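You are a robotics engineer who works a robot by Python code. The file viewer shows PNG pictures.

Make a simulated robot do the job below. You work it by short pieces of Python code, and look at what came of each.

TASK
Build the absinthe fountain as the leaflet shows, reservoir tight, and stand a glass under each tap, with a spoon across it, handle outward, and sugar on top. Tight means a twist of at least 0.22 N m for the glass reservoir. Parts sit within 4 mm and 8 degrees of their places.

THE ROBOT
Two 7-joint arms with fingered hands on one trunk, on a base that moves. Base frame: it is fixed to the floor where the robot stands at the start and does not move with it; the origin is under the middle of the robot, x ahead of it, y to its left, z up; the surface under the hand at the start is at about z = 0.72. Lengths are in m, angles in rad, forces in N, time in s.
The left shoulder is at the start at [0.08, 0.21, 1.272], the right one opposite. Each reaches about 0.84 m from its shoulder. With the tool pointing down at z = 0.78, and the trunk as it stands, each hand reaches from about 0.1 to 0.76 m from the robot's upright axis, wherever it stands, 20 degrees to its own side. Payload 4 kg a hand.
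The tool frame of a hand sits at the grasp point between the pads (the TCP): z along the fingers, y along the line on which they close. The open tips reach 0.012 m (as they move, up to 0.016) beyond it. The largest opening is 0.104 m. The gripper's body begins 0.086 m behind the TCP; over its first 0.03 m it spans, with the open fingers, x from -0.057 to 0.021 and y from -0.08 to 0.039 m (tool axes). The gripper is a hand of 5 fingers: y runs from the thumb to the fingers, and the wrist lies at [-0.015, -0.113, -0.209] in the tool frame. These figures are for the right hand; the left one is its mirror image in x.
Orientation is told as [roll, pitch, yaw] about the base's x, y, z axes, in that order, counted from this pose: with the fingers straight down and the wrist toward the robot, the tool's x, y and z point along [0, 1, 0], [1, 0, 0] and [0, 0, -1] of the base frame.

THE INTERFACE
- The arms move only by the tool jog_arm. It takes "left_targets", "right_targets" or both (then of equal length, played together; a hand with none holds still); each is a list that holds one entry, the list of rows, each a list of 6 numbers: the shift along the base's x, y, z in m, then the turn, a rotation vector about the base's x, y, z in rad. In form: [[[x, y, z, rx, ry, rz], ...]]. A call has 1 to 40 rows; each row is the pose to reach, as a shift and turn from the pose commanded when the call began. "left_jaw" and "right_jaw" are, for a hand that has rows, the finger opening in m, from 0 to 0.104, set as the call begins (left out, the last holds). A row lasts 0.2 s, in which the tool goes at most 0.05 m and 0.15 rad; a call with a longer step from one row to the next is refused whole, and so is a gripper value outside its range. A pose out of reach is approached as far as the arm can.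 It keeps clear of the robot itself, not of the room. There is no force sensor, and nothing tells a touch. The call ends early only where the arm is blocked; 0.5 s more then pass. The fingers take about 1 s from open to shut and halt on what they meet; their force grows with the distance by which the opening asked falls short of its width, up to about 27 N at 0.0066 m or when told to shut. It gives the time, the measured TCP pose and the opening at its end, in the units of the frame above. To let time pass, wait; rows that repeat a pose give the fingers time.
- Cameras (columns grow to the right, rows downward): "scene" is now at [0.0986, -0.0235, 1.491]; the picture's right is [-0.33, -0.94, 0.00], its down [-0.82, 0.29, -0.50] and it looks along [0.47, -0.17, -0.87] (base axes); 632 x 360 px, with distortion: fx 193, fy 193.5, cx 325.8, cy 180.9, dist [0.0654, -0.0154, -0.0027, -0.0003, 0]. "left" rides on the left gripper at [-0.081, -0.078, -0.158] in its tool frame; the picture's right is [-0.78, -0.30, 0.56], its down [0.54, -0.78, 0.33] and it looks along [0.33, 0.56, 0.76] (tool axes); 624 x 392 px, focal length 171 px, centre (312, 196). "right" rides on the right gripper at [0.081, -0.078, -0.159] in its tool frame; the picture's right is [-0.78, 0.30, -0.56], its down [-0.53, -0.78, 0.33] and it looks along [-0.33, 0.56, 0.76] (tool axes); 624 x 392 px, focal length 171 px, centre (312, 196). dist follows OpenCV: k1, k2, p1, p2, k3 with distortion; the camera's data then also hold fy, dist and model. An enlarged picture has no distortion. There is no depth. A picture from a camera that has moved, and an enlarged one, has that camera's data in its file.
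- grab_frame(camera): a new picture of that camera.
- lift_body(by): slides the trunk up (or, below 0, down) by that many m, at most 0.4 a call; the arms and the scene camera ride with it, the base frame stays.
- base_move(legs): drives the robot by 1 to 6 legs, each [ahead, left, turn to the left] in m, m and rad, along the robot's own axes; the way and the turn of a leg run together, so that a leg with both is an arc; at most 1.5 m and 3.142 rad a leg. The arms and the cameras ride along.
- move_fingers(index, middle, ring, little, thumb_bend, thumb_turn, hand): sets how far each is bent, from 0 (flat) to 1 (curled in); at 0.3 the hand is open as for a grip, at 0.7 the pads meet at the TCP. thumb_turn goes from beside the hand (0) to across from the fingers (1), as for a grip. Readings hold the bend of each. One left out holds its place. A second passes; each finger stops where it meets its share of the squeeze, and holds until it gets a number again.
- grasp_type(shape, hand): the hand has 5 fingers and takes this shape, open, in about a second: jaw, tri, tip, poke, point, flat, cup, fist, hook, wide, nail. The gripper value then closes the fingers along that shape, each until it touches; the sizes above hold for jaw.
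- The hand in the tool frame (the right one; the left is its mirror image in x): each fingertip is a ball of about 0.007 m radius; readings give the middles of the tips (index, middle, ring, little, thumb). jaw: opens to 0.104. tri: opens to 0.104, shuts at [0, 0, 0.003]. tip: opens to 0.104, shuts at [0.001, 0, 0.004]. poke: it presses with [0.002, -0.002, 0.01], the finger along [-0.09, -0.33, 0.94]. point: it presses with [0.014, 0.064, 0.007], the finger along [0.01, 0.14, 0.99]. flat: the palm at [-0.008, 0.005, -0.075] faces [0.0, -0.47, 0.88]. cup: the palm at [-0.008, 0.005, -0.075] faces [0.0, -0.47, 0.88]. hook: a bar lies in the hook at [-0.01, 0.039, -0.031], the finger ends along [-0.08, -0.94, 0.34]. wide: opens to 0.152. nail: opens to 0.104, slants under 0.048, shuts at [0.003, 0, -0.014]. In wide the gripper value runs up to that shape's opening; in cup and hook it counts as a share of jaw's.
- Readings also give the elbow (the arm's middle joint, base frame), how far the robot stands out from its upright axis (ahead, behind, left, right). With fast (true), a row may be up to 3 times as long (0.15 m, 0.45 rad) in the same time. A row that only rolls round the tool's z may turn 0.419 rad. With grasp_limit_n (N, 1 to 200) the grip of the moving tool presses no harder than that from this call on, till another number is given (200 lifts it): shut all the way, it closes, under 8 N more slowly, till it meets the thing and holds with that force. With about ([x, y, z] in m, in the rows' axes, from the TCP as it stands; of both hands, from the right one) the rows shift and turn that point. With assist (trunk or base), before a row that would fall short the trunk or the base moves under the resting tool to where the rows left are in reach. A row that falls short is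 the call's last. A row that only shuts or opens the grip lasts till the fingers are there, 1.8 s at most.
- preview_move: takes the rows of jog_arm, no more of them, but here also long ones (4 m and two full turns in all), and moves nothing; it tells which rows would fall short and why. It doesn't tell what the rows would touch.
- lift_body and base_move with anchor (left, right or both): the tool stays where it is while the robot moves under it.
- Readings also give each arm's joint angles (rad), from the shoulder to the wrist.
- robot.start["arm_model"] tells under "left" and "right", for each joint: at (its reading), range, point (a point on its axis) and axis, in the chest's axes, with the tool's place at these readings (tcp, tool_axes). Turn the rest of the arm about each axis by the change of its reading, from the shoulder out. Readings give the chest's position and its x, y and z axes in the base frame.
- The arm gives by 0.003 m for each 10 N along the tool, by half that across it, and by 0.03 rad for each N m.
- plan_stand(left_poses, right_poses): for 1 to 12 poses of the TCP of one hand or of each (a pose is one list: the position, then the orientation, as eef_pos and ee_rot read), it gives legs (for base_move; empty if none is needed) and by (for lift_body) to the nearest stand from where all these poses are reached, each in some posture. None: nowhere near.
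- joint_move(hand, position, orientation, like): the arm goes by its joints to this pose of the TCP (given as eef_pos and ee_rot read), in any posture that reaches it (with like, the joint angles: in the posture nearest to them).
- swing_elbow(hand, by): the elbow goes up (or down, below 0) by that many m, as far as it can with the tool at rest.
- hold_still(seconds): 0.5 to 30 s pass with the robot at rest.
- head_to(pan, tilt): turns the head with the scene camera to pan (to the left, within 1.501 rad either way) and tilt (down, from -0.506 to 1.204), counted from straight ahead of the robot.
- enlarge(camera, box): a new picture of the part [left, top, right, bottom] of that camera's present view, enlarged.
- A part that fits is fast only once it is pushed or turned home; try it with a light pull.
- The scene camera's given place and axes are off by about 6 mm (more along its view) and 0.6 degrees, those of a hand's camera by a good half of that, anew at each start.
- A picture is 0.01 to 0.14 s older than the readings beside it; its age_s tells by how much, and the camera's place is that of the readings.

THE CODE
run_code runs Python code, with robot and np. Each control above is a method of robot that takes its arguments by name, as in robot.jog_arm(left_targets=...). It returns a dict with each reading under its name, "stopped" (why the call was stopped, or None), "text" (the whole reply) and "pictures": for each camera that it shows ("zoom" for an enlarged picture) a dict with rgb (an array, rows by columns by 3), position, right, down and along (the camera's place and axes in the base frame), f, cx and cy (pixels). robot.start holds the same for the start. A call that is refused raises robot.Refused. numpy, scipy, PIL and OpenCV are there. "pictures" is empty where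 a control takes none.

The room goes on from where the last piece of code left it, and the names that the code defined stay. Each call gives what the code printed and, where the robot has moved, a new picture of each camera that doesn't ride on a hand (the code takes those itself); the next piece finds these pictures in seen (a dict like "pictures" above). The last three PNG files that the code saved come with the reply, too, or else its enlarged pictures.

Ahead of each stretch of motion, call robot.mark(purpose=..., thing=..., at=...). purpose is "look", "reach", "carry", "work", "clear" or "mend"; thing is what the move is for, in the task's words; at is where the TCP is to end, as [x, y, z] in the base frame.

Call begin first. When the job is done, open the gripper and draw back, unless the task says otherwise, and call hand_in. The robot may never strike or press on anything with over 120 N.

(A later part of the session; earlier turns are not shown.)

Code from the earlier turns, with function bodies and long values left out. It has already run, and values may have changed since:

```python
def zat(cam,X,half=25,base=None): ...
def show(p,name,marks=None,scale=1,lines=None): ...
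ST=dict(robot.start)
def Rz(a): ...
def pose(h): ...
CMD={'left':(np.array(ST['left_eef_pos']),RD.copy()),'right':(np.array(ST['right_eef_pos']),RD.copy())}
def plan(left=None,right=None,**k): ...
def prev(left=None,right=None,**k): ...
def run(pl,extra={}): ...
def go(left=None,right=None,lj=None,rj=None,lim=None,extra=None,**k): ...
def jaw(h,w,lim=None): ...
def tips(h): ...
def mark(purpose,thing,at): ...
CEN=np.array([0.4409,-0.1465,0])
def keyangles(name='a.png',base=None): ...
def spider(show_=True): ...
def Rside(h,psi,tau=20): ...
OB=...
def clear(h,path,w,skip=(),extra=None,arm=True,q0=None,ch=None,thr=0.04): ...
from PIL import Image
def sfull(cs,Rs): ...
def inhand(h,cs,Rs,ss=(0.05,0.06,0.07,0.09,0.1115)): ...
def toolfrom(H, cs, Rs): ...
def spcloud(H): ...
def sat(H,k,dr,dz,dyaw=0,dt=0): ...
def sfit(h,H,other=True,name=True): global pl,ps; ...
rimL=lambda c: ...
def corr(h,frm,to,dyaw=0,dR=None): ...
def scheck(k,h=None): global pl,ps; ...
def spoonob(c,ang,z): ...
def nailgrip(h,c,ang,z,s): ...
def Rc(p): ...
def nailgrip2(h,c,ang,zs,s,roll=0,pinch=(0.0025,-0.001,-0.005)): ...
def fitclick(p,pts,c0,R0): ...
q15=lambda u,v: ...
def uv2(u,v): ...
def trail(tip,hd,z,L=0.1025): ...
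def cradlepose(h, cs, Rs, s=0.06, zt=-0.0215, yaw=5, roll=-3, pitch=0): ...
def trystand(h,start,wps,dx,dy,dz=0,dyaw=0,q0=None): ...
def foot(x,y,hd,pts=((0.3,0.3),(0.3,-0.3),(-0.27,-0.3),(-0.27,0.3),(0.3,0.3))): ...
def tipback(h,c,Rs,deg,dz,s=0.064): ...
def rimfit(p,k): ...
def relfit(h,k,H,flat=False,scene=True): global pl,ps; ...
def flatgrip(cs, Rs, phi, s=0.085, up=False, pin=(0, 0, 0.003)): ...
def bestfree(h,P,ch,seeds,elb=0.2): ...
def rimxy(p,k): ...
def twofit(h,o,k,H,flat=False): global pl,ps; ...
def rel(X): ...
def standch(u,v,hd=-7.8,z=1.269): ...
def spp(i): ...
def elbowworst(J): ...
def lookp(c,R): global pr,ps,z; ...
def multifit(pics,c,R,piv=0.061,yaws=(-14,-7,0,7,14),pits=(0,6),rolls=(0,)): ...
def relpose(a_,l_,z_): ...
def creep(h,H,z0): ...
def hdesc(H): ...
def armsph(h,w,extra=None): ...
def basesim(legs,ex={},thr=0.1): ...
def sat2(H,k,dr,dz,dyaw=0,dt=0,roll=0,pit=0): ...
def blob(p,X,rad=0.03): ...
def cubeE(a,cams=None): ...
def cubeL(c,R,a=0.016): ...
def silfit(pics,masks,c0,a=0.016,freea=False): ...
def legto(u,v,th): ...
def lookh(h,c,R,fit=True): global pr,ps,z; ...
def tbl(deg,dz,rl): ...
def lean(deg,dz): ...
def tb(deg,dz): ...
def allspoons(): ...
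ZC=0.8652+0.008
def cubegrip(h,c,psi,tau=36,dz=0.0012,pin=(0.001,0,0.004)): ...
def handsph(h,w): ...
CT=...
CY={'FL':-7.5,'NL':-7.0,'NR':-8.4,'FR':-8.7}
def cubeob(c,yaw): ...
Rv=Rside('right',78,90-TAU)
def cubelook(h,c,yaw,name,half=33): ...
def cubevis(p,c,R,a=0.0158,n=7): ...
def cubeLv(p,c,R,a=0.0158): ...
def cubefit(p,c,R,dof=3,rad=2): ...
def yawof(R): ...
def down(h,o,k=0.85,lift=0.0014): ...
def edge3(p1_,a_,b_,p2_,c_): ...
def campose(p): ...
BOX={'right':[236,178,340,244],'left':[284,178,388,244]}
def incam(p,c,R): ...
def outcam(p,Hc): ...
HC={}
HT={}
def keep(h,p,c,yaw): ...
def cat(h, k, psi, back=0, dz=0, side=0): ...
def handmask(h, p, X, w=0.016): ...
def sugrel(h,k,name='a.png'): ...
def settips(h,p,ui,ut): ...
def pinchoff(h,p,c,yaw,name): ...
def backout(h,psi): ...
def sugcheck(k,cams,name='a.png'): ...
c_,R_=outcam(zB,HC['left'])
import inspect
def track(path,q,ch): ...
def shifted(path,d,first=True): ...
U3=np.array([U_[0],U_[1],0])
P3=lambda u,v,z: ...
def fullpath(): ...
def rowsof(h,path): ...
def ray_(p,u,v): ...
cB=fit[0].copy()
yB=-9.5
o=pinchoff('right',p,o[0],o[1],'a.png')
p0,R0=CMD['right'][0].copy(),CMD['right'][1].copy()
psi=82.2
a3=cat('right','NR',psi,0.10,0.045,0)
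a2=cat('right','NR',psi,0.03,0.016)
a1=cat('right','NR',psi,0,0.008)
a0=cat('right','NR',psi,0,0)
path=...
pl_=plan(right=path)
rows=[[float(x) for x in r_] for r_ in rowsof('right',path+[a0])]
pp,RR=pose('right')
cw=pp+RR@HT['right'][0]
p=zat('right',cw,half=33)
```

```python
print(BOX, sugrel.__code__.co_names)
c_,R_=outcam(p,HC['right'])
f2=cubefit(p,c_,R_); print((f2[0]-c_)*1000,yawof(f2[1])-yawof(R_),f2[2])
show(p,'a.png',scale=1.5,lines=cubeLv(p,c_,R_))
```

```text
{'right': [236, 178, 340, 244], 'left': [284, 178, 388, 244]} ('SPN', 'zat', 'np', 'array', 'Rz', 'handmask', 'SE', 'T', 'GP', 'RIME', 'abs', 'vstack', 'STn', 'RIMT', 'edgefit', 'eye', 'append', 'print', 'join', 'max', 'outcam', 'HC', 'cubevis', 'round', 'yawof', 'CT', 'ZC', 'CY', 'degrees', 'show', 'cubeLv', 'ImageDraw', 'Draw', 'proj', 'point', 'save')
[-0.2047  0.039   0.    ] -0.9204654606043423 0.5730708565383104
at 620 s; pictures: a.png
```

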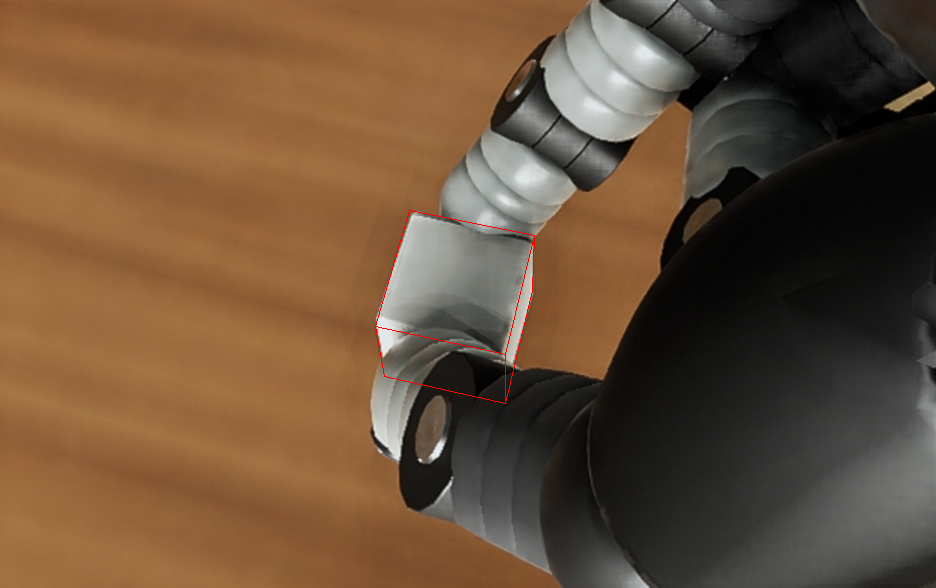

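```python
pl_=prev(right=path[2:],v=0.035)
clear('right',pl_['right'],0.013,skip=('cB',),thr=0.06)
```

```text
31 rows: every row is in reach
right fingertips at the last pose, as now bent (base frame): [[0.369, -0.214, 0.882], [0.347, -0.253, 0.927], [0.341, -0.269, 0.923], [0.337, -0.28, 0.921], [0.344, -0.209, 0.883]]
right 31 rows: {'fountain': (27, 'prox', 30), 'gD': (21, 'tip', 27), 'sNR': (11, 'tip', 30), 'rack': (55, 'ringP', 0), 'table': (48, 'tip', 0)}
at 620 s; pictures: scene
```

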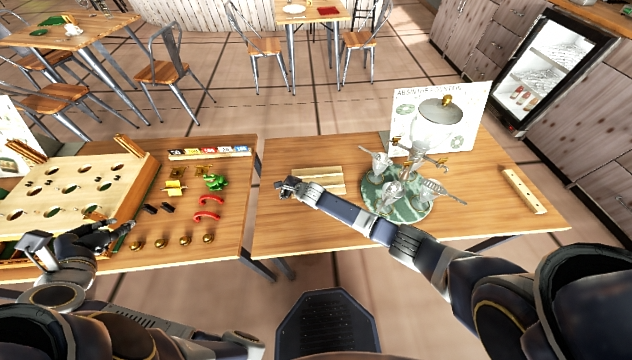

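```python
mark("carry","sugar cube",[float(x) for x in a0[0]])
r=run(pl_)
print(ST['stopped'],ST['right_width'],pose('right')[0],CMD['right'][0])
r_=sugrel('right','NR')
```

```text
None 0.0108 [ 0.3586 -0.2153  0.885 ] [ 0.3584 -0.2126  0.8861]
[ 2.   0.4 -3. ] 0.4 q0.53  [ 1.3 -0.  -1.5] 0.7 q0.59  [ 0.8 -0.4  0. ] 1.2 q0.62  [ 0.3 -0.7  1.5] 0.9 q0.63  [-0.3 -1.3  3. ] 2.0 q0.60
cube refit [0.4 0.2 0. ] -3.4 q 0.55 | cube to target [-1.3 -0.4  8. ] yaw err -3.6 tilt [-0.   0.2]
at 627 s; pictures: scene, a.png
```

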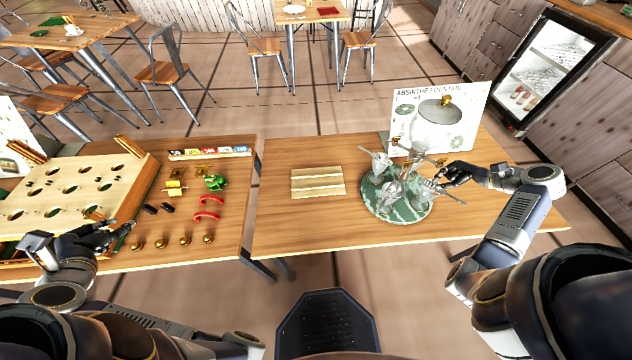

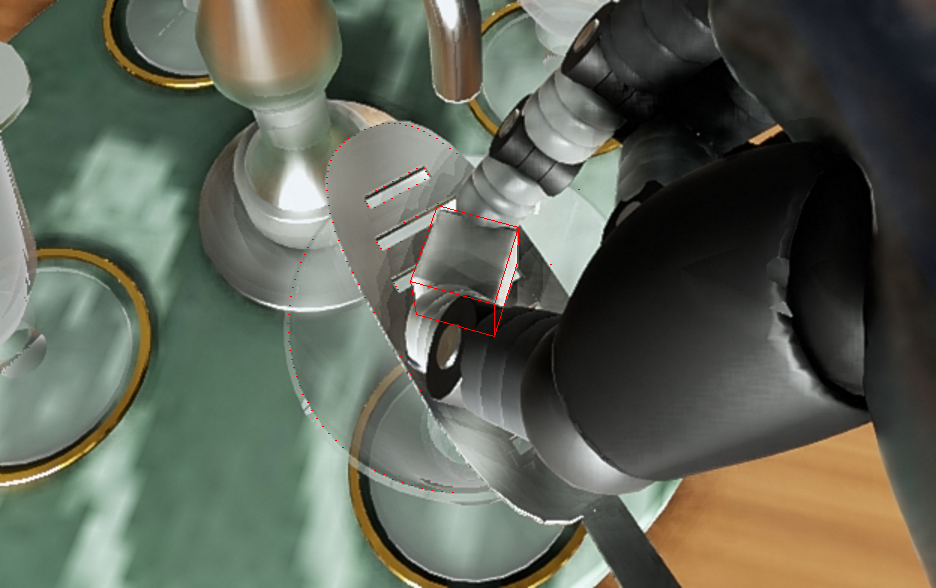

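```python
pp,RR=pose('right'); cw=pp+RR@HT['right'][0]
p=zat('right',cw,half=33)
c_,R_=outcam(p,HC['right'])
f2=cubefit(p,c_,R_); print((f2[0]-c_)*1000,yawof(f2[1])-yawof(R_),f2[2], yawof(R_))
show(p,'a.png',scale=1.5,lines=cubeLv(p,c_,R_))
show(p,'c.png',scale=1.5)
print(tips('right')[[0,4]], ST['right_bend'])
p2=zat('scene',cw,half=26); show(p2,'b.png',scale=1.5,lines=cubeLv(p2,c_,R_))
```

```text
[1.5229 0.1079 0.    ] -2.1568826060253254 0.5350302674200986 -8.616818578047827
[[ 0.3709 -0.2153  0.8819]
 [ 0.3443 -0.2092  0.883 ]] [0.66, 1.0, 1.0, 1.0, 0.65, 1.0]
at 627 s; pictures: a.png, c.png, b.png
```

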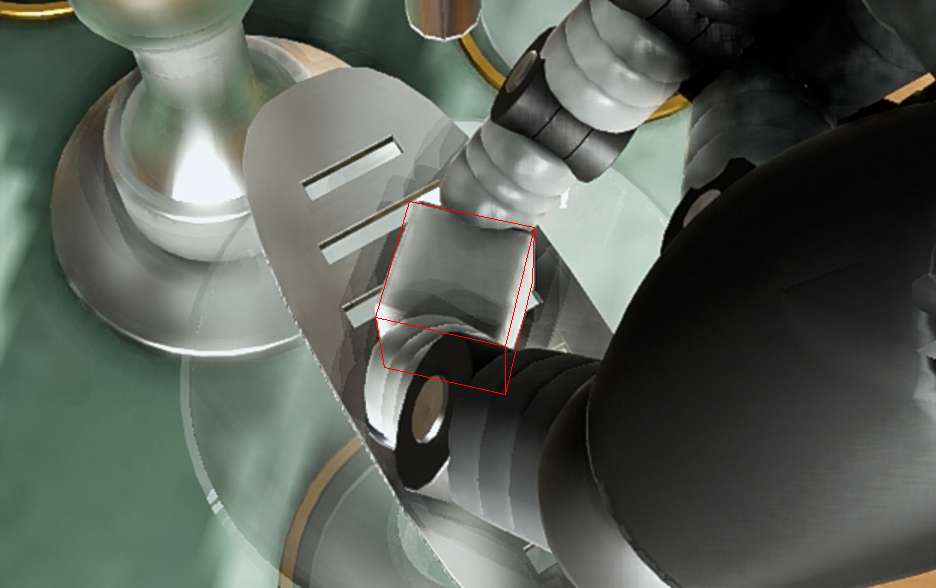

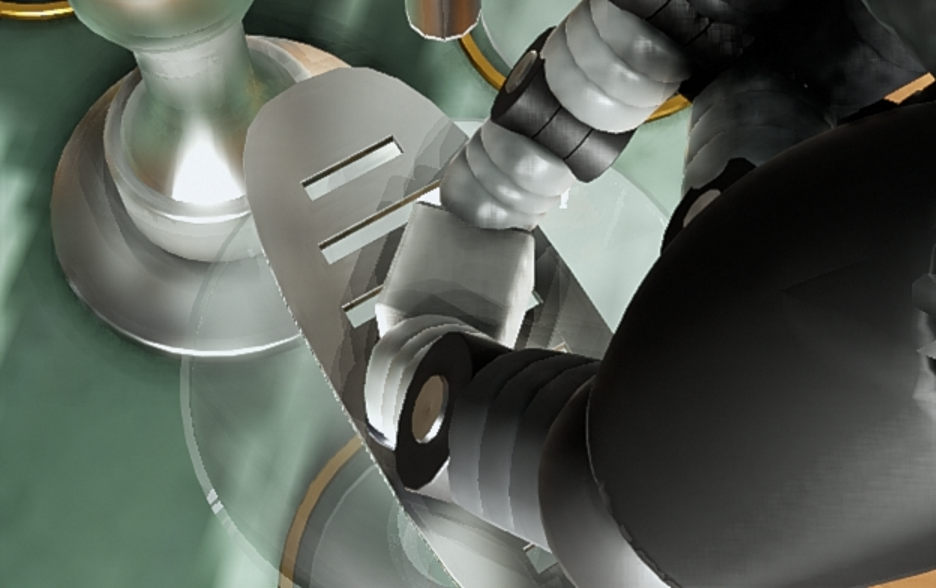

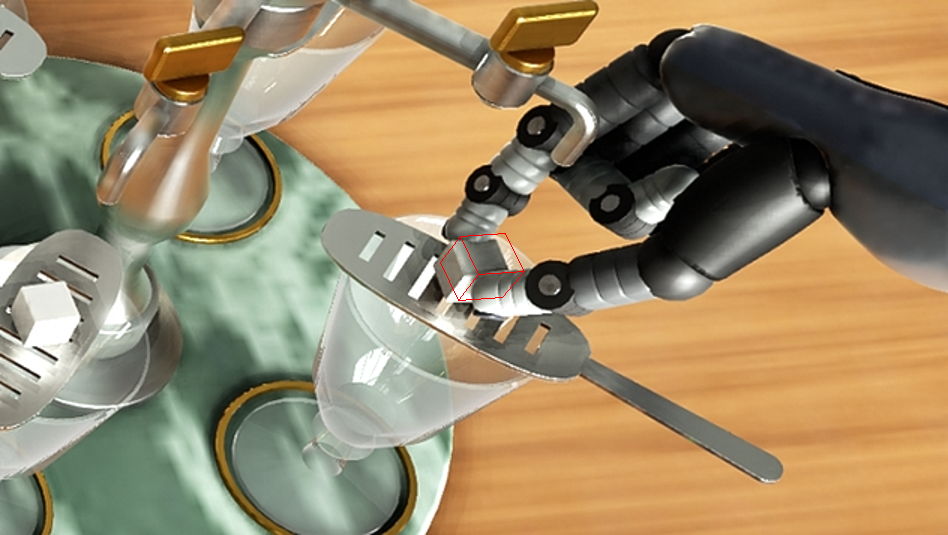

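```python
p0,R0=CMD['right'][0].copy(),CMD['right'][1].copy()
cw=p0+R0@HT['right'][0]
R1=Rz(2.5)@R0
pt=cw+np.array([0.0008,0.0004,-0.0064])-R1@HT['right'][0]
mark("carry","sugar cube",[float(x) for x in pt])
r=go(right=[(pt,R1)],v=0.004)
print(ST['right_width'],pose('right')[0],pt)
r_=sugrel('right','NR')
_=sugcheck('NR',['right','scene'],name='b.png')
```

```text
0.0111 [ 0.3579 -0.2151  0.8797] [ 0.3593 -0.2122  0.8797]
[ 0.9  0.2 -3. ] 1.3 q0.58  [ 0.4 -0.3 -1.5] 2.0 q0.61  [-0.1 -0.8  0. ] 2.4 q0.60  [-1.6 -0.4  1.5] -0.4 q0.63  [-2.1 -1.   3. ] 0.6 q0.65
cube refit [ 1.6 -0.3  0. ] -0.4 q 0.63 | cube to target [ 2.3 -0.7 -1.4] yaw err 2.1 tilt [0.1 0.3]
NR right spoon [-0.5  0.1] -0.3 q 0.40 | cube - spoon [ 1.  -1.3] cube - target [ 1.3 -1.7] yaw 0.5 q 0.60
NR scene spoon [-0.5  2.4] 0.1 q 0.66 | cube - spoon [ 0.2 -1.5] cube - target [ 0.5 -1.9] yaw -3.0 q 0.56
at 628 s; pictures: scene, a.png, b.png
```

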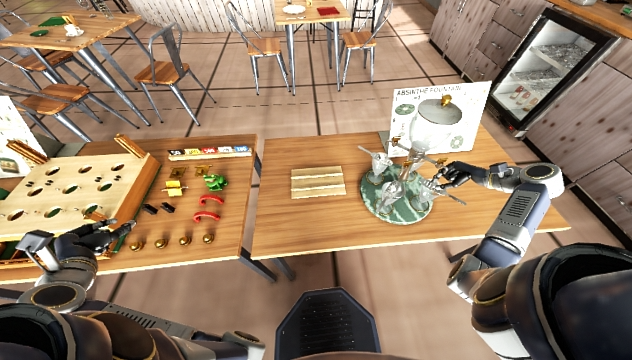

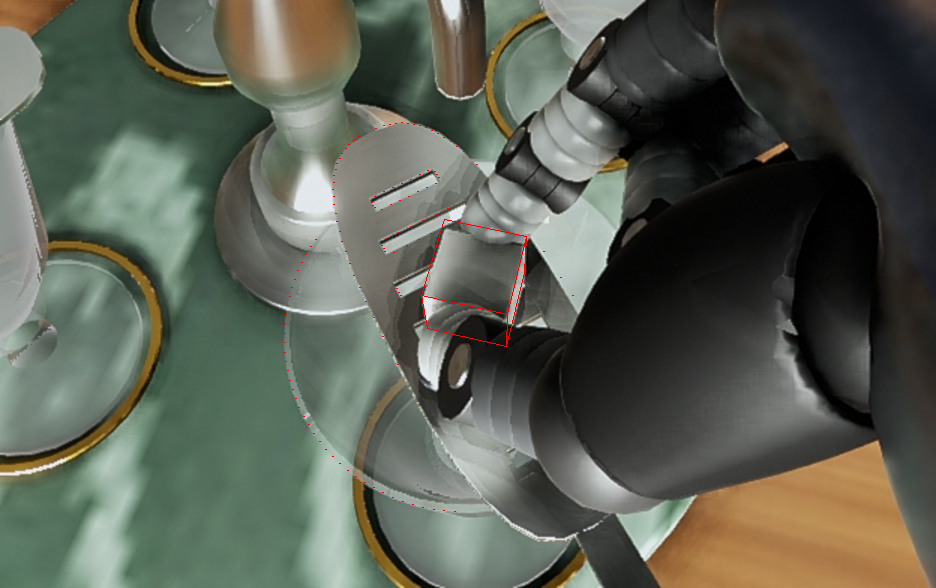

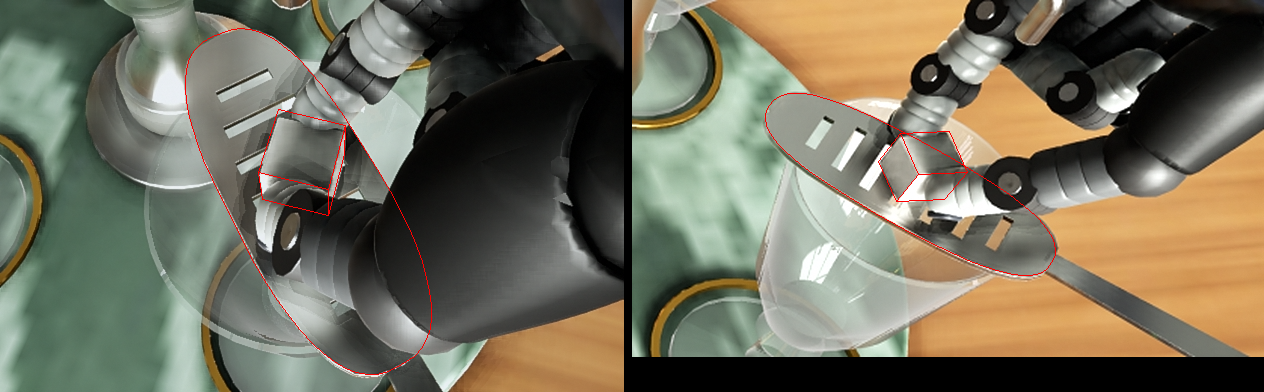

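```python
p0,R0=CMD['right'][0].copy(),CMD['right'][1].copy()
pt=p0+np.array([-0.0002,0.0011,-0.0008])
mark("carry","sugar cube",[float(x) for x in pt])
r=go(right=[(pt,R0)],v=0.004)
print(ST['right_width'],pose('right')[0],pt)
r_=sugrel('right','NR')
_=sugcheck('NR',['right','scene'],name='b.png')
```

```text
0.0117 [ 0.3566 -0.214   0.8794] [ 0.3591 -0.2111  0.8789]
[ 1.8  1.5 -3. ] 0.9 q0.57  [ 1.3  1.1 -1.5] 0.6 q0.59  [0.8 0.4 0. ] 1.9 q0.58  [-0.3  0.2  1.5] 1.1 q0.60  [-0.9 -0.3  3. ] 1.7 q0.65
cube refit [ 0.2 -0.3  0. ] -0.3 q 0.60 | cube to target [-0.2  0.4 -1.4] yaw err 2.3 tilt [0.2 0.2]
NR right spoon [0.3 0.8] 0.1 q 0.42 | cube - spoon [-1. -0.] cube - target [-0.7 -0.4] yaw 2.0 q 0.59
NR scene spoon [-0.5  3. ] 0.3 q 0.68 | cube - spoon [-1.  -0.1] cube - target [-0.7 -0.5] yaw -3.4 q 0.54
at 629 s; pictures: scene, a.png, b.png
```

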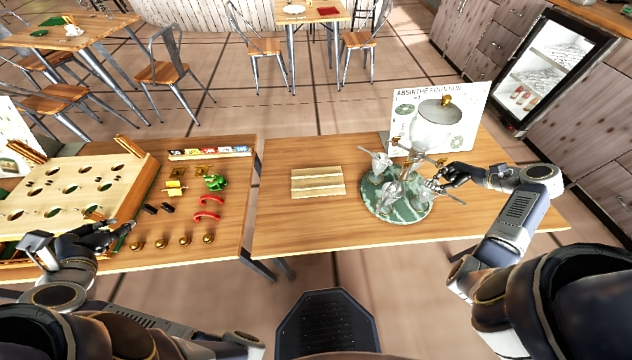

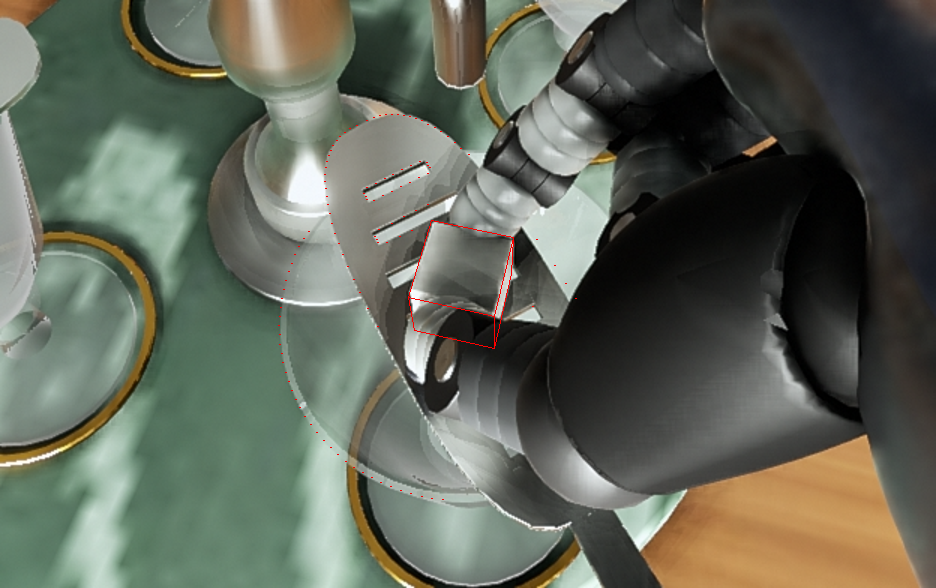

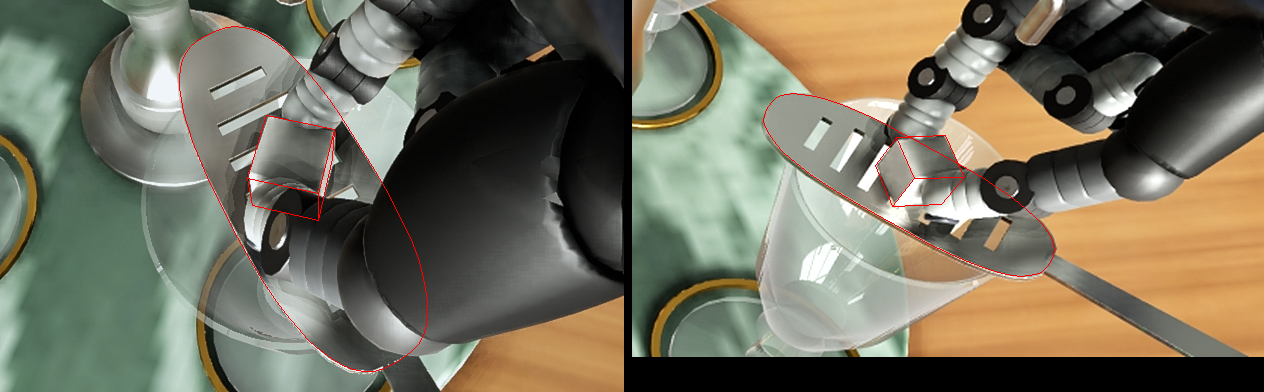

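```python
mark("clear","sugar cube",[float(x) for x in CMD['right'][0]])
r=jaw('right',0.032,lim=5)
print(ST['right_width'],pose('right')[0]); print(tips('right')[[0,4]])
_=sugcheck('NR',['right','scene'],name='b.png')
```

```text
0.0299 [ 0.3574 -0.213   0.8794]
[[ 0.3805 -0.2145  0.8752]
 [ 0.3344 -0.2067  0.8766]]
NR right spoon [-0.8  0.6] 0.3 q 0.42 | cube - spoon [-0.8  0.3] cube - target [-0.5 -0.1] yaw 0.3 q 0.72
NR scene spoon [-0.4  2.9] 0.3 q 0.61 | cube - spoon [-1.1  0.3] cube - target [-0.8 -0.1] yaw -1.8 q 0.70
at 631 s; pictures: scene, b.png
```

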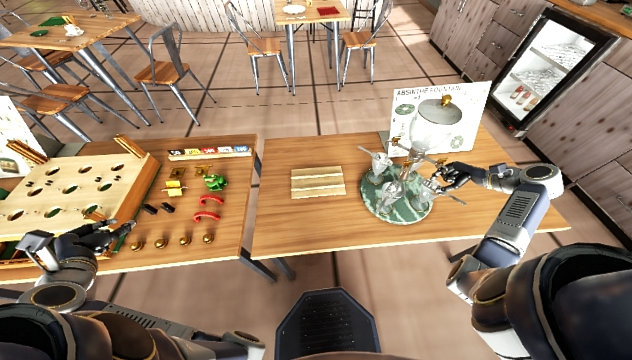

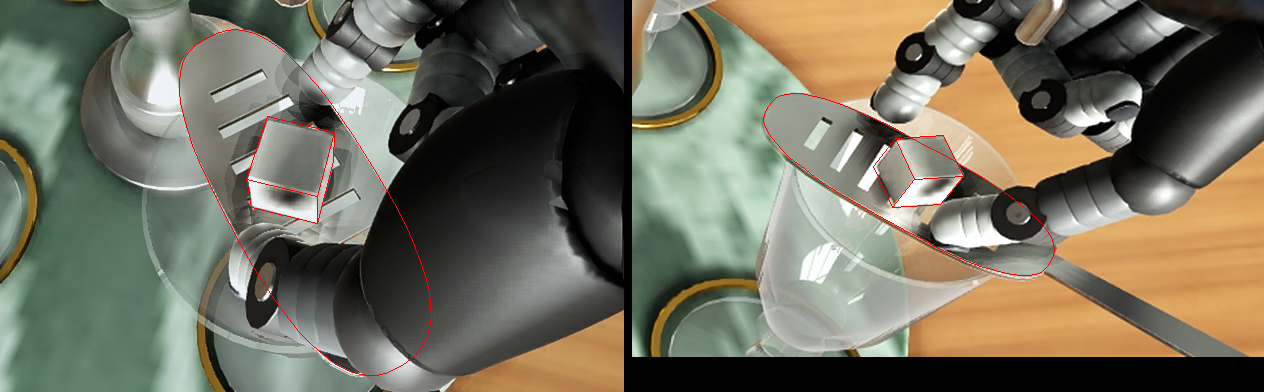

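```python
OB['uNR']=cubeob(np.array([CT['NR'][0],CT['NR'][1],ZC]),CY['NR'])
OB.pop('cB',None)
bo=backout('right',82)
for e in bo: print(e[0])
Rend=(P3(0.30,-0.36,0.98),Rside('right',50,35))
pl_=prev(right=bo+[Rend])
clear('right',pl_['right'],0.032,thr=0.05)
print(Rend[0])
```

```text
[ 0.3588 -0.2131  0.8829]
[ 0.356  -0.2329  0.8909]
[ 0.3466 -0.3002  0.9139]
12 rows: every row is in reach
right fingertips at the last pose, as now bent (base frame): [[0.268, -0.411, 0.976], [0.216, -0.431, 1.001], [0.203, -0.441, 0.991], [0.196, -0.448, 0.985], [0.231, -0.382, 0.977]]
right 12 rows: {'fountain': (30, 'prox', 0), 'gD': (12, 'tip', 0), 'sNR': (6, 'tip', 0), 'uNR': (5, 'thumb', 1)}
[ 0.2484 -0.3974  0.98  ]
at 631 s; pictures: scene
```

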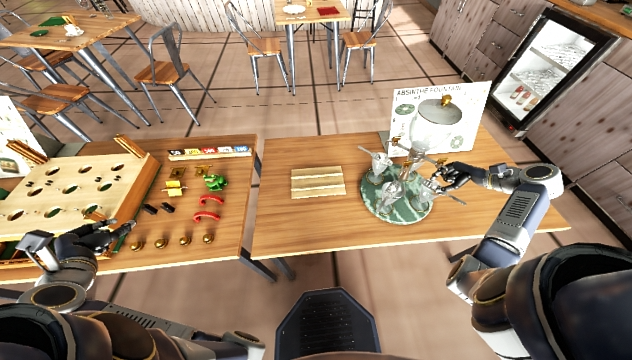

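```python
Rend=(P3(0.26,-0.31,0.99),Rside('right',48,35))
pl_=prev(right=bo+[Rend])
clear('right',pl_['right'][3:],0.032,thr=0.05)
```

```text
13 rows: every row is in reach
right fingertips at the last pose, as now bent (base frame): [[0.235, -0.356, 0.986], [0.182, -0.375, 1.011], [0.169, -0.385, 1.001], [0.161, -0.392, 0.995], [0.199, -0.326, 0.987]]
right 10 rows: {'fountain': (47, 'thIP', 0), 'gD': (22, 'tip', 0), 'sNR': (21, 'thumb', 0), 'uNR': (19, 'thumb', 0)}
at 631 s; pictures: scene
```

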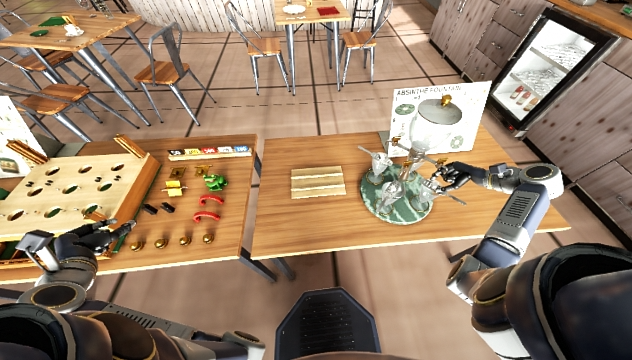

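```python
mark("clear","sugar cube",[float(x) for x in Rend[0]])
r=run(pl_)
print(ST['stopped'],pose('right')[0])
for k,nm in [('NR','a.png'),('FR','b.png'),('FL','c.png')]:
    try: _=sugcheck(k,['right','scene'],name=nm)
    except Exception as e: print(k,'err',e)
```

```text
None [ 0.2153 -0.3454  0.9887]
NR right spoon [-1.6 -0.1] 0.4 q 0.72 | cube - spoon [-0.8  0.1] cube - target [-0.5 -0.3] yaw 2.5 q 0.67
NR scene spoon [-0.5  2.7] 0.3 q 0.68 | cube - spoon [-1.3  0.6] cube - target [-1.   0.2] yaw -3.2 q 0.57
FR right spoon [-2.3 -1.4] -0.3 q 0.72 | cube - spoon [0.2 1.9] cube - target [0.4 0.9] yaw -0.7 q 0.82
FR scene spoon [-1.6  0.8] 1.0 q 0.28 | cube - spoon [ 4.1 -0.9] cube - target [ 4.3 -1.9] yaw -12.9 q 0.36
FL right spoon [-1.6 -2.3] -2.6 q 0.46 | cube - spoon [-1.2  0.3] cube - target [-1.2 -0.3] yaw 2.3 q 0.35
FL scene spoon [-0.4  1.1] 0.4 q 0.76 | cube - spoon [0.3 1.7] cube - target [0.3 1.1] yaw 0.9 q 0.67
at 634 s; pictures: scene, a.png, b.png, c.png
```

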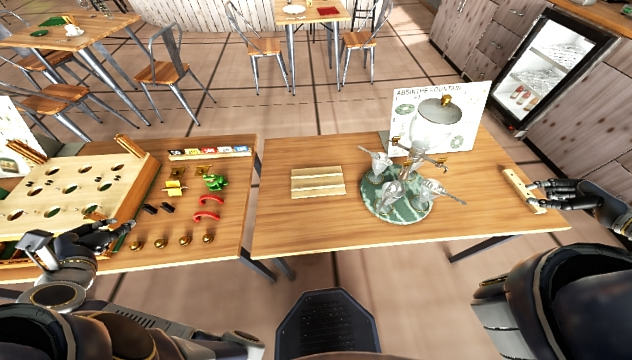

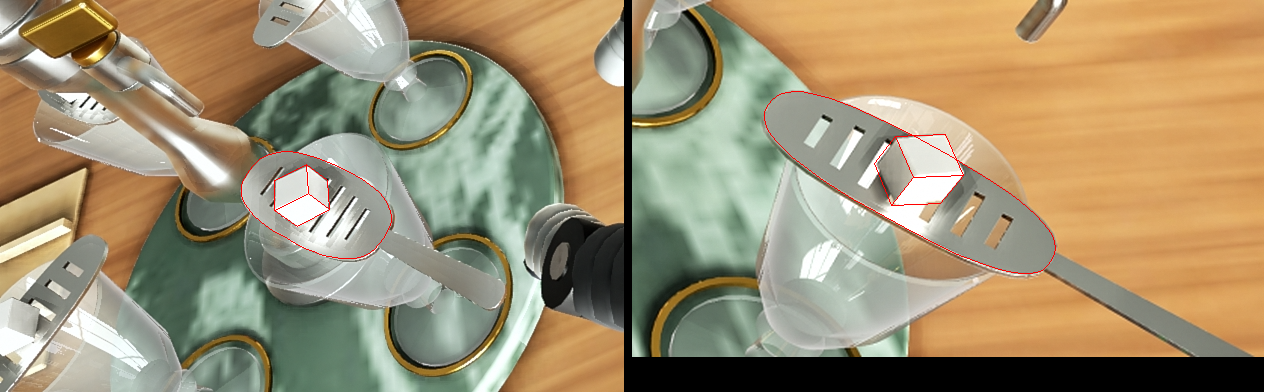

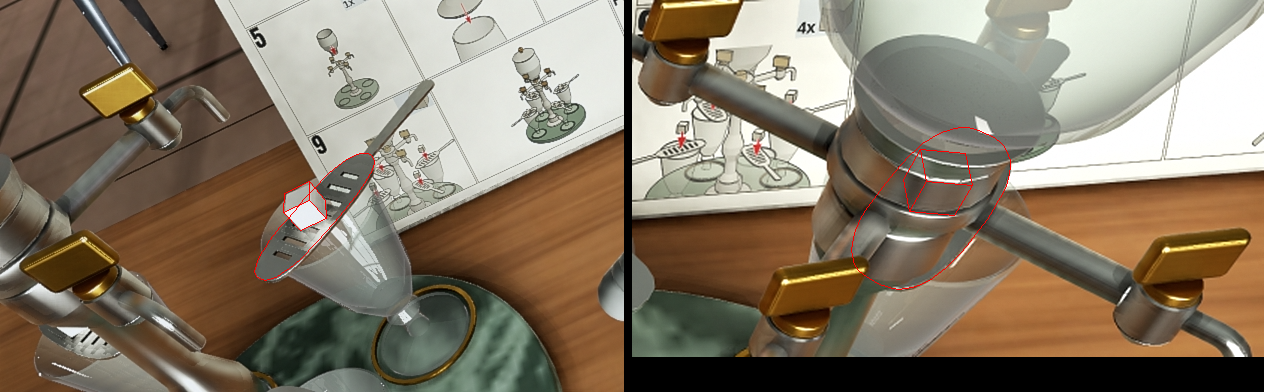

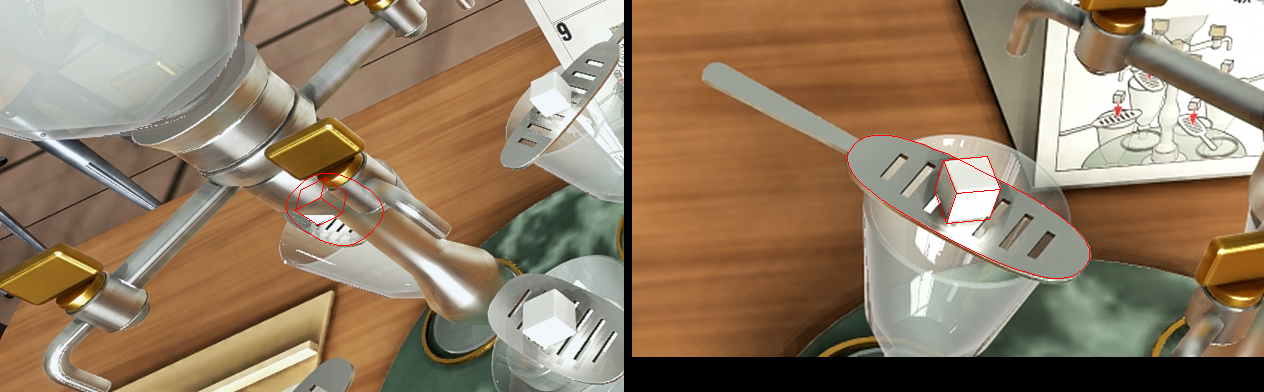

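```python
_=sugcheck('NL',['right','scene'],name='a.png')
p=zat('scene',np.array([CEN[0],CEN[1],0.95]),half=75); show(p,'b.png',scale=2)
p=zat('right',np.array([CEN[0],CEN[1],0.97]),half=190); show(p,'c.png',scale=2)
```

```text
NL right spoon [-1.1 -1.9] 0.2 q 0.68 | cube - spoon [-0.2  1. ] cube - target [0.2 0.8] yaw 6.6 q 0.56
NL scene spoon [0.2 1.2] 0.3 q 0.61 | cube - spoon [-0.7  0.7] cube - target [-0.3  0.5] yaw 0.8 q 0.67
at 634 s; pictures: a.png, b.png, c.png
```

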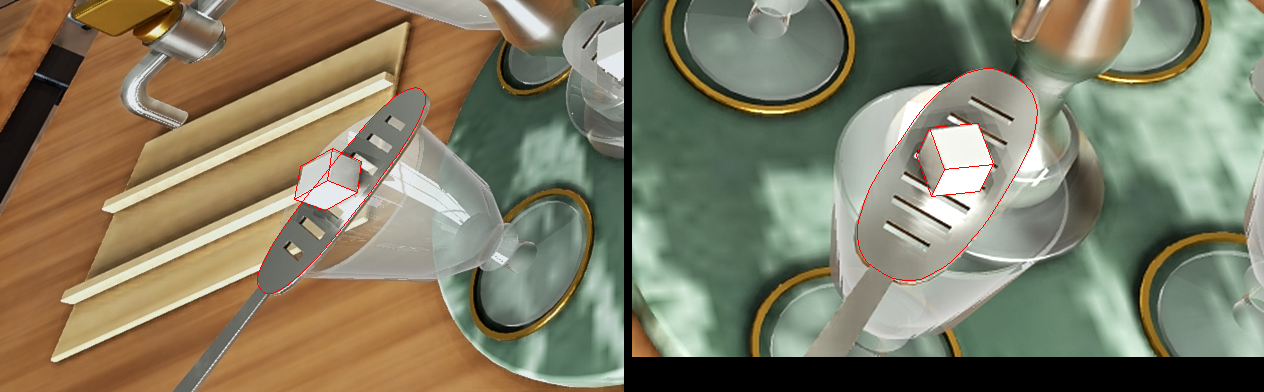

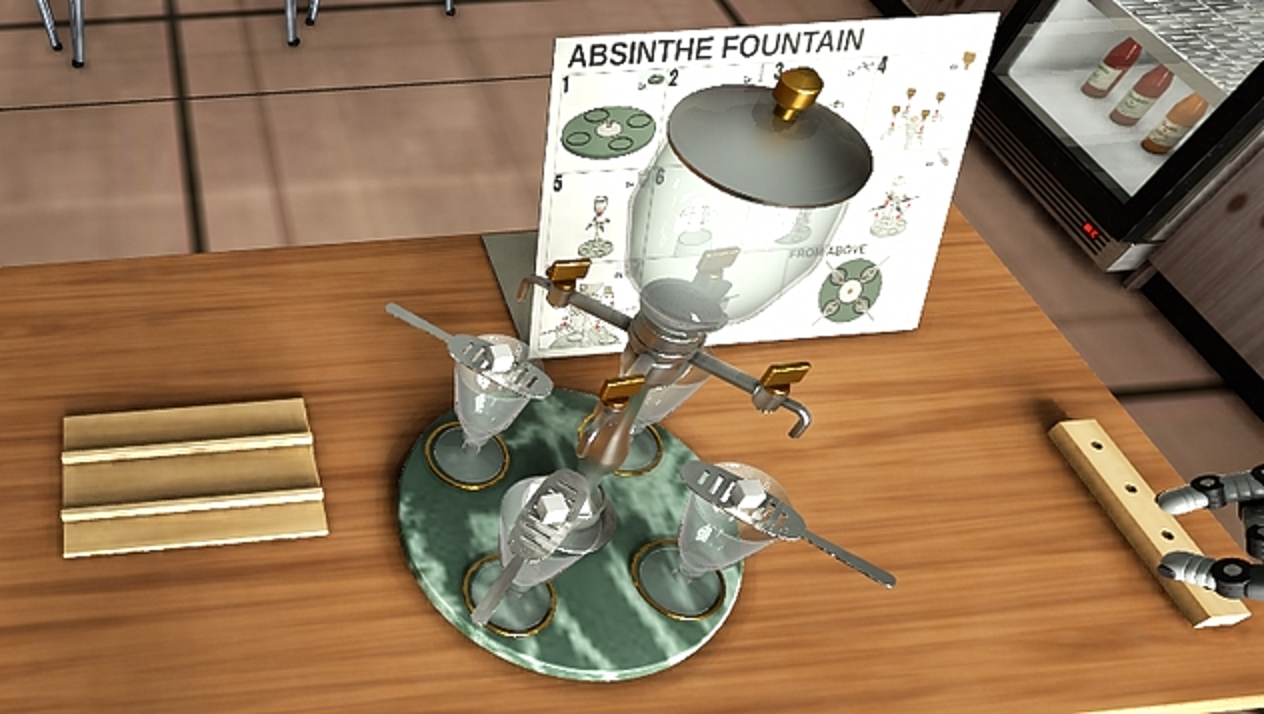

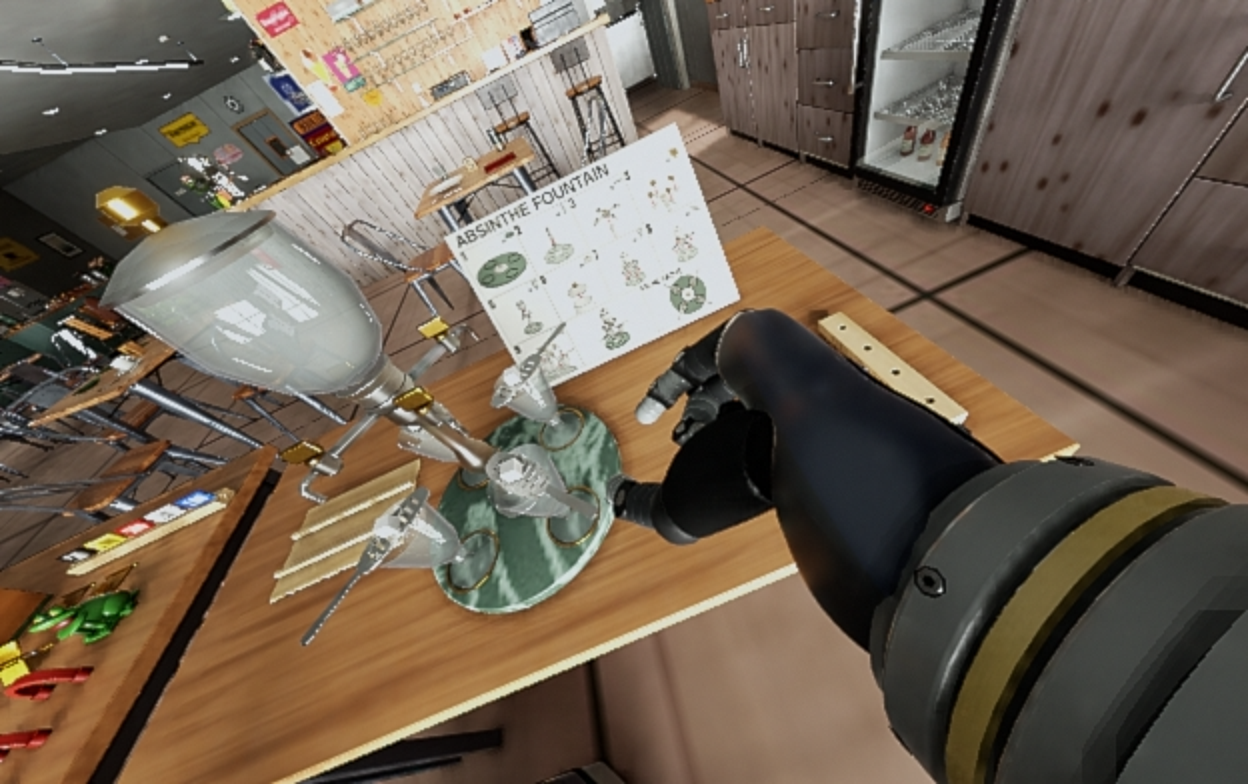

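```python
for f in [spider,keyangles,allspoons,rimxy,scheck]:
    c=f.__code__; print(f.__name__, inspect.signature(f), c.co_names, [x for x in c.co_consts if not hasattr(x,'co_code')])
cN=np.array([*CT['NL'],ZC])
ims=[]
for cam,hf in [('scene',14),('right',16)]:
    p=zat(cam,cN,half=hf)
    best=max([cubefit(p,cN+np.array([dx,dy,0]),Rz(CY['NL']+dyw)) for dx in (-0.002,0,0.002) for dy in (-0.002,0,0.002) for dyw in (-3,3)],key=lambda f:f[2])
    print(cam,(best[0]-cN)*1000,yawof(best[1])-CY['NL'],best[2])
    show(p,cam+'_n.png',scale=1.5,lines=cubeLv(p,best[0],best[1]))
```

```text
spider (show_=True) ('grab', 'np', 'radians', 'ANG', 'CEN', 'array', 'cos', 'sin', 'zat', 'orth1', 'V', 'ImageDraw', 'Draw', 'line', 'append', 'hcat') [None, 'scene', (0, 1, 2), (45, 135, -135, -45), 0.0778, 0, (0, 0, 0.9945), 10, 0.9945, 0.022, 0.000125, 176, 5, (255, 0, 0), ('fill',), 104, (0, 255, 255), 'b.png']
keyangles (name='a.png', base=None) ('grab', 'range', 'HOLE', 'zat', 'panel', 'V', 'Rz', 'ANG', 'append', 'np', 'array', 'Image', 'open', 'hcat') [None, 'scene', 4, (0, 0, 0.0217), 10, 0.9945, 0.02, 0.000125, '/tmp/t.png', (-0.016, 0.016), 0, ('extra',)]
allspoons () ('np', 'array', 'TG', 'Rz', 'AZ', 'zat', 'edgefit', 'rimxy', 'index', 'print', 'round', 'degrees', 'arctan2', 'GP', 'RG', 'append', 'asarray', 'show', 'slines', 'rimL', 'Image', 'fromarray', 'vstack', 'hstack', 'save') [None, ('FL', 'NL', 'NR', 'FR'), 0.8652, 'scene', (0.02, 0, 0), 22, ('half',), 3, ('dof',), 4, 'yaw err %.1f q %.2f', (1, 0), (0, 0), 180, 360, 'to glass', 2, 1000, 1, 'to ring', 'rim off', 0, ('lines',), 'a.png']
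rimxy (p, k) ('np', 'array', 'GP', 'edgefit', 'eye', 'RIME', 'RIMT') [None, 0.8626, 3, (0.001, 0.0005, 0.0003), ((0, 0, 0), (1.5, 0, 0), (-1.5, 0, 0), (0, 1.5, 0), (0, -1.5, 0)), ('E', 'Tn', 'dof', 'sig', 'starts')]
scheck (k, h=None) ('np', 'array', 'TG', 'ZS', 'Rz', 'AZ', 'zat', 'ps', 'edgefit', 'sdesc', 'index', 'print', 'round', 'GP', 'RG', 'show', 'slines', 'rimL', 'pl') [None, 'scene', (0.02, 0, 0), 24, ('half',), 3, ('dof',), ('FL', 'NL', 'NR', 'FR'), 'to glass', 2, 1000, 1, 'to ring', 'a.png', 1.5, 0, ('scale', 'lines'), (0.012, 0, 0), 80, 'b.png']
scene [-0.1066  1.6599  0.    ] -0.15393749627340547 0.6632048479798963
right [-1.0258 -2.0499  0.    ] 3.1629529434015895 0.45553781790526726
at 634 s; pictures: scene_n.png, right_n.png
```

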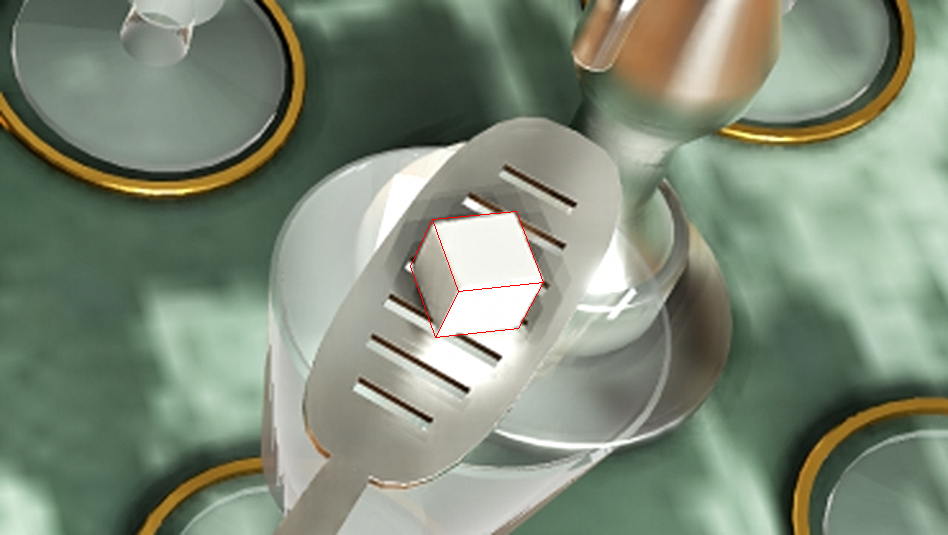

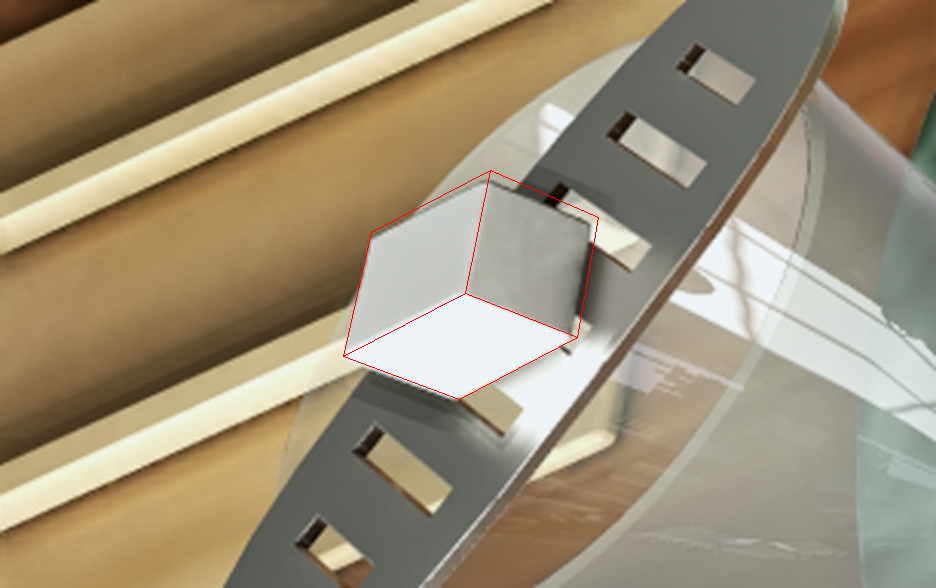

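```python
import shutil
try:
    allspoons(); shutil.copy('a.png','s.png'); Image.open('s.png').save('s.png')
except Exception as e: print('spoons',e)
try:
    spider()
except Exception as e: print('spider',e)
try:
    keyangles('k.png')
except Exception as e: print('keys',e)
```

```text
FL [ 0.5247 -0.0842  0.8652] yaw err 1.0 q 0.71 to glass [-0.3  1.4] to ring [ 0. -1.] rim off [1.1 1.2]
NL [ 0.3788 -0.0623  0.8652] yaw err 1.9 q 0.63 to glass [1.4 1.2] to ring [1.1 0.5] rim off [0.9 0.3]
NR [ 0.3571 -0.2077  0.8652] yaw err -0.9 q 0.66 to glass [0.4 2.2] to ring [-0.4  2.2] rim off [-0.2  0.6]
FR [ 0.5042 -0.2324  0.8652] yaw err -0.8 q 0.32 to glass [-0.4 -1.8] to ring [-0.1 -2.3] rim off [ 0.9 -0.4]
at 634 s; pictures: b.png, t.png, k.png
```

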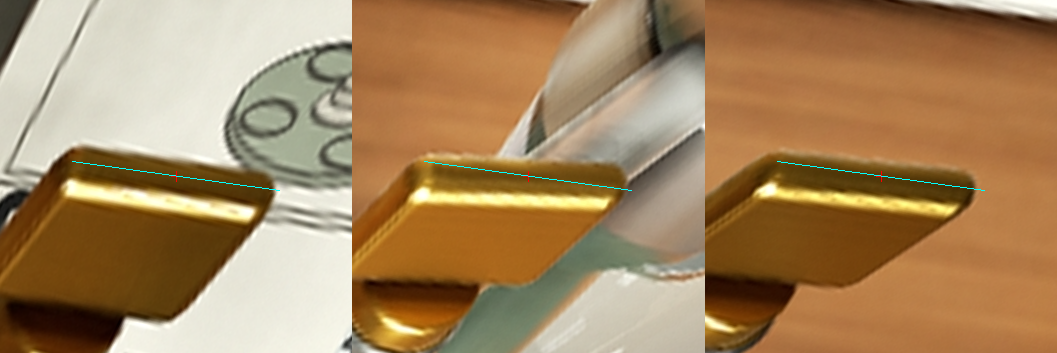

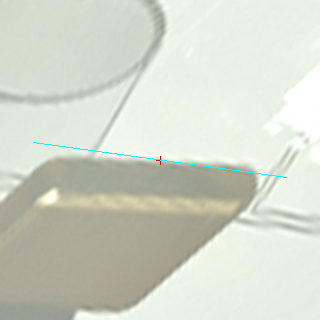

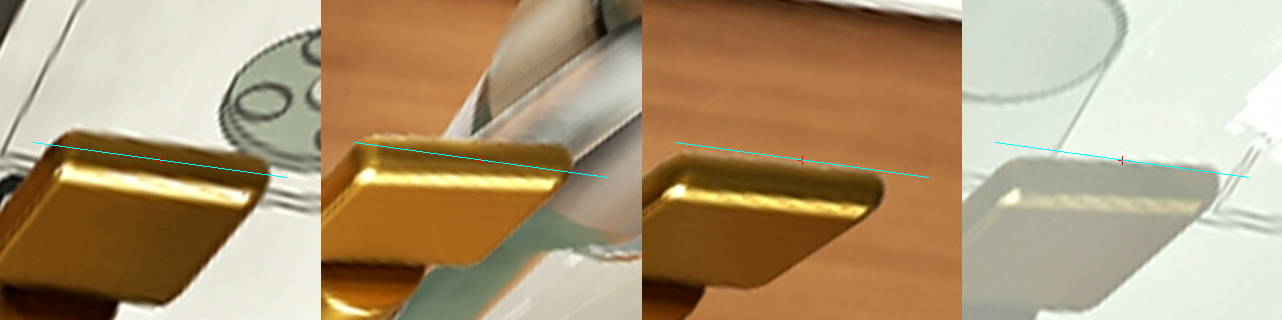

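```python
a=zat('right',np.array([CEN[0],CEN[1],1.09]),half=95)
b=zat('right',np.array([CEN[0],CEN[1],0.77]),half=70)
c=zat('scene',np.array([CEN[0],CEN[1],1.06]),half=42)
d=zat('scene',np.array([CEN[0],CEN[1],0.76]),half=42)
def pad(x): 
    o=np.zeros((392,632,3),np.uint8); o[:x.shape[0],:x.shape[1]]=x; return o
Image.fromarray(np.vstack([np.hstack([pad(a['rgb']),pad(b['rgb'])]),np.hstack([pad(c['rgb']),pad(d['rgb'])])])).save('a.png')
print(ST['left_width'],ST['right_width'],pose('left')[0],pose('right')[0])
```

```text
0.0324 0.0299 [0.3881 0.7033 0.9782] [ 0.2153 -0.3454  0.9887]
at 634 s; pictures: a.png
```

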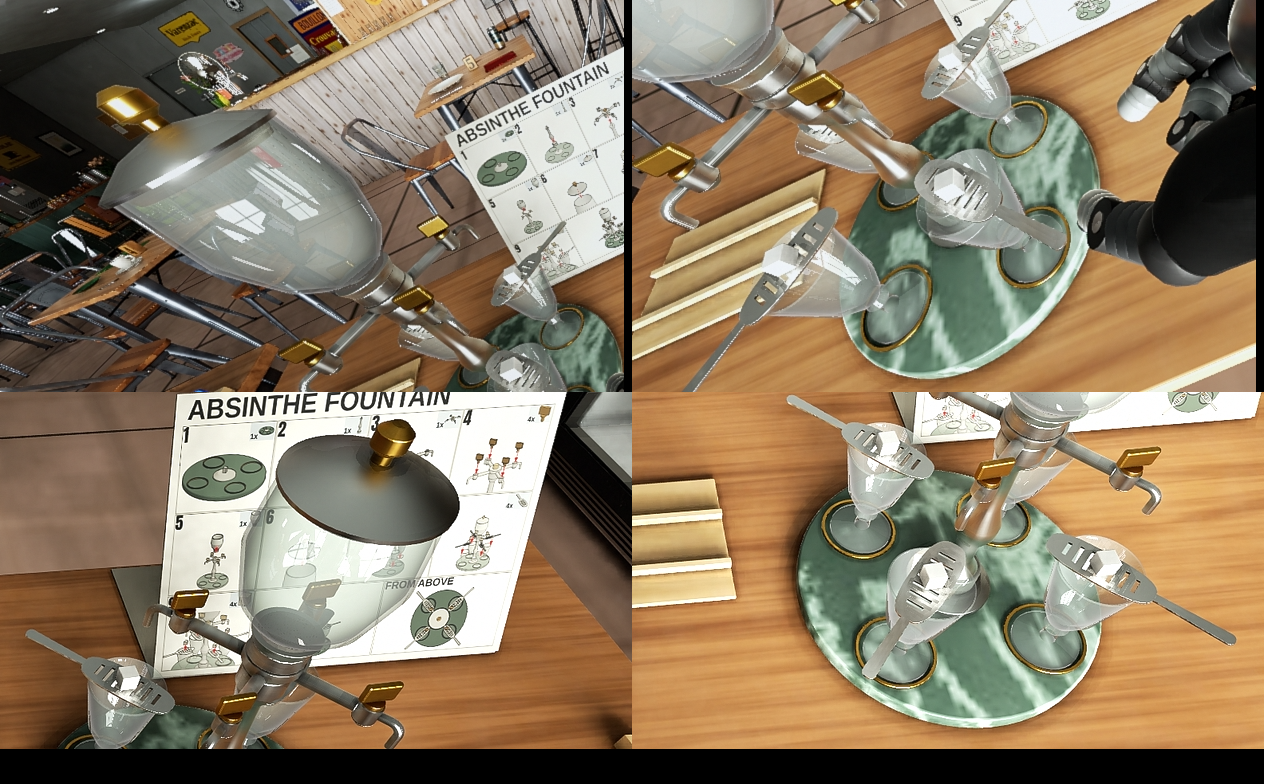

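Request:
hand_in()

```text
Handed in.
```

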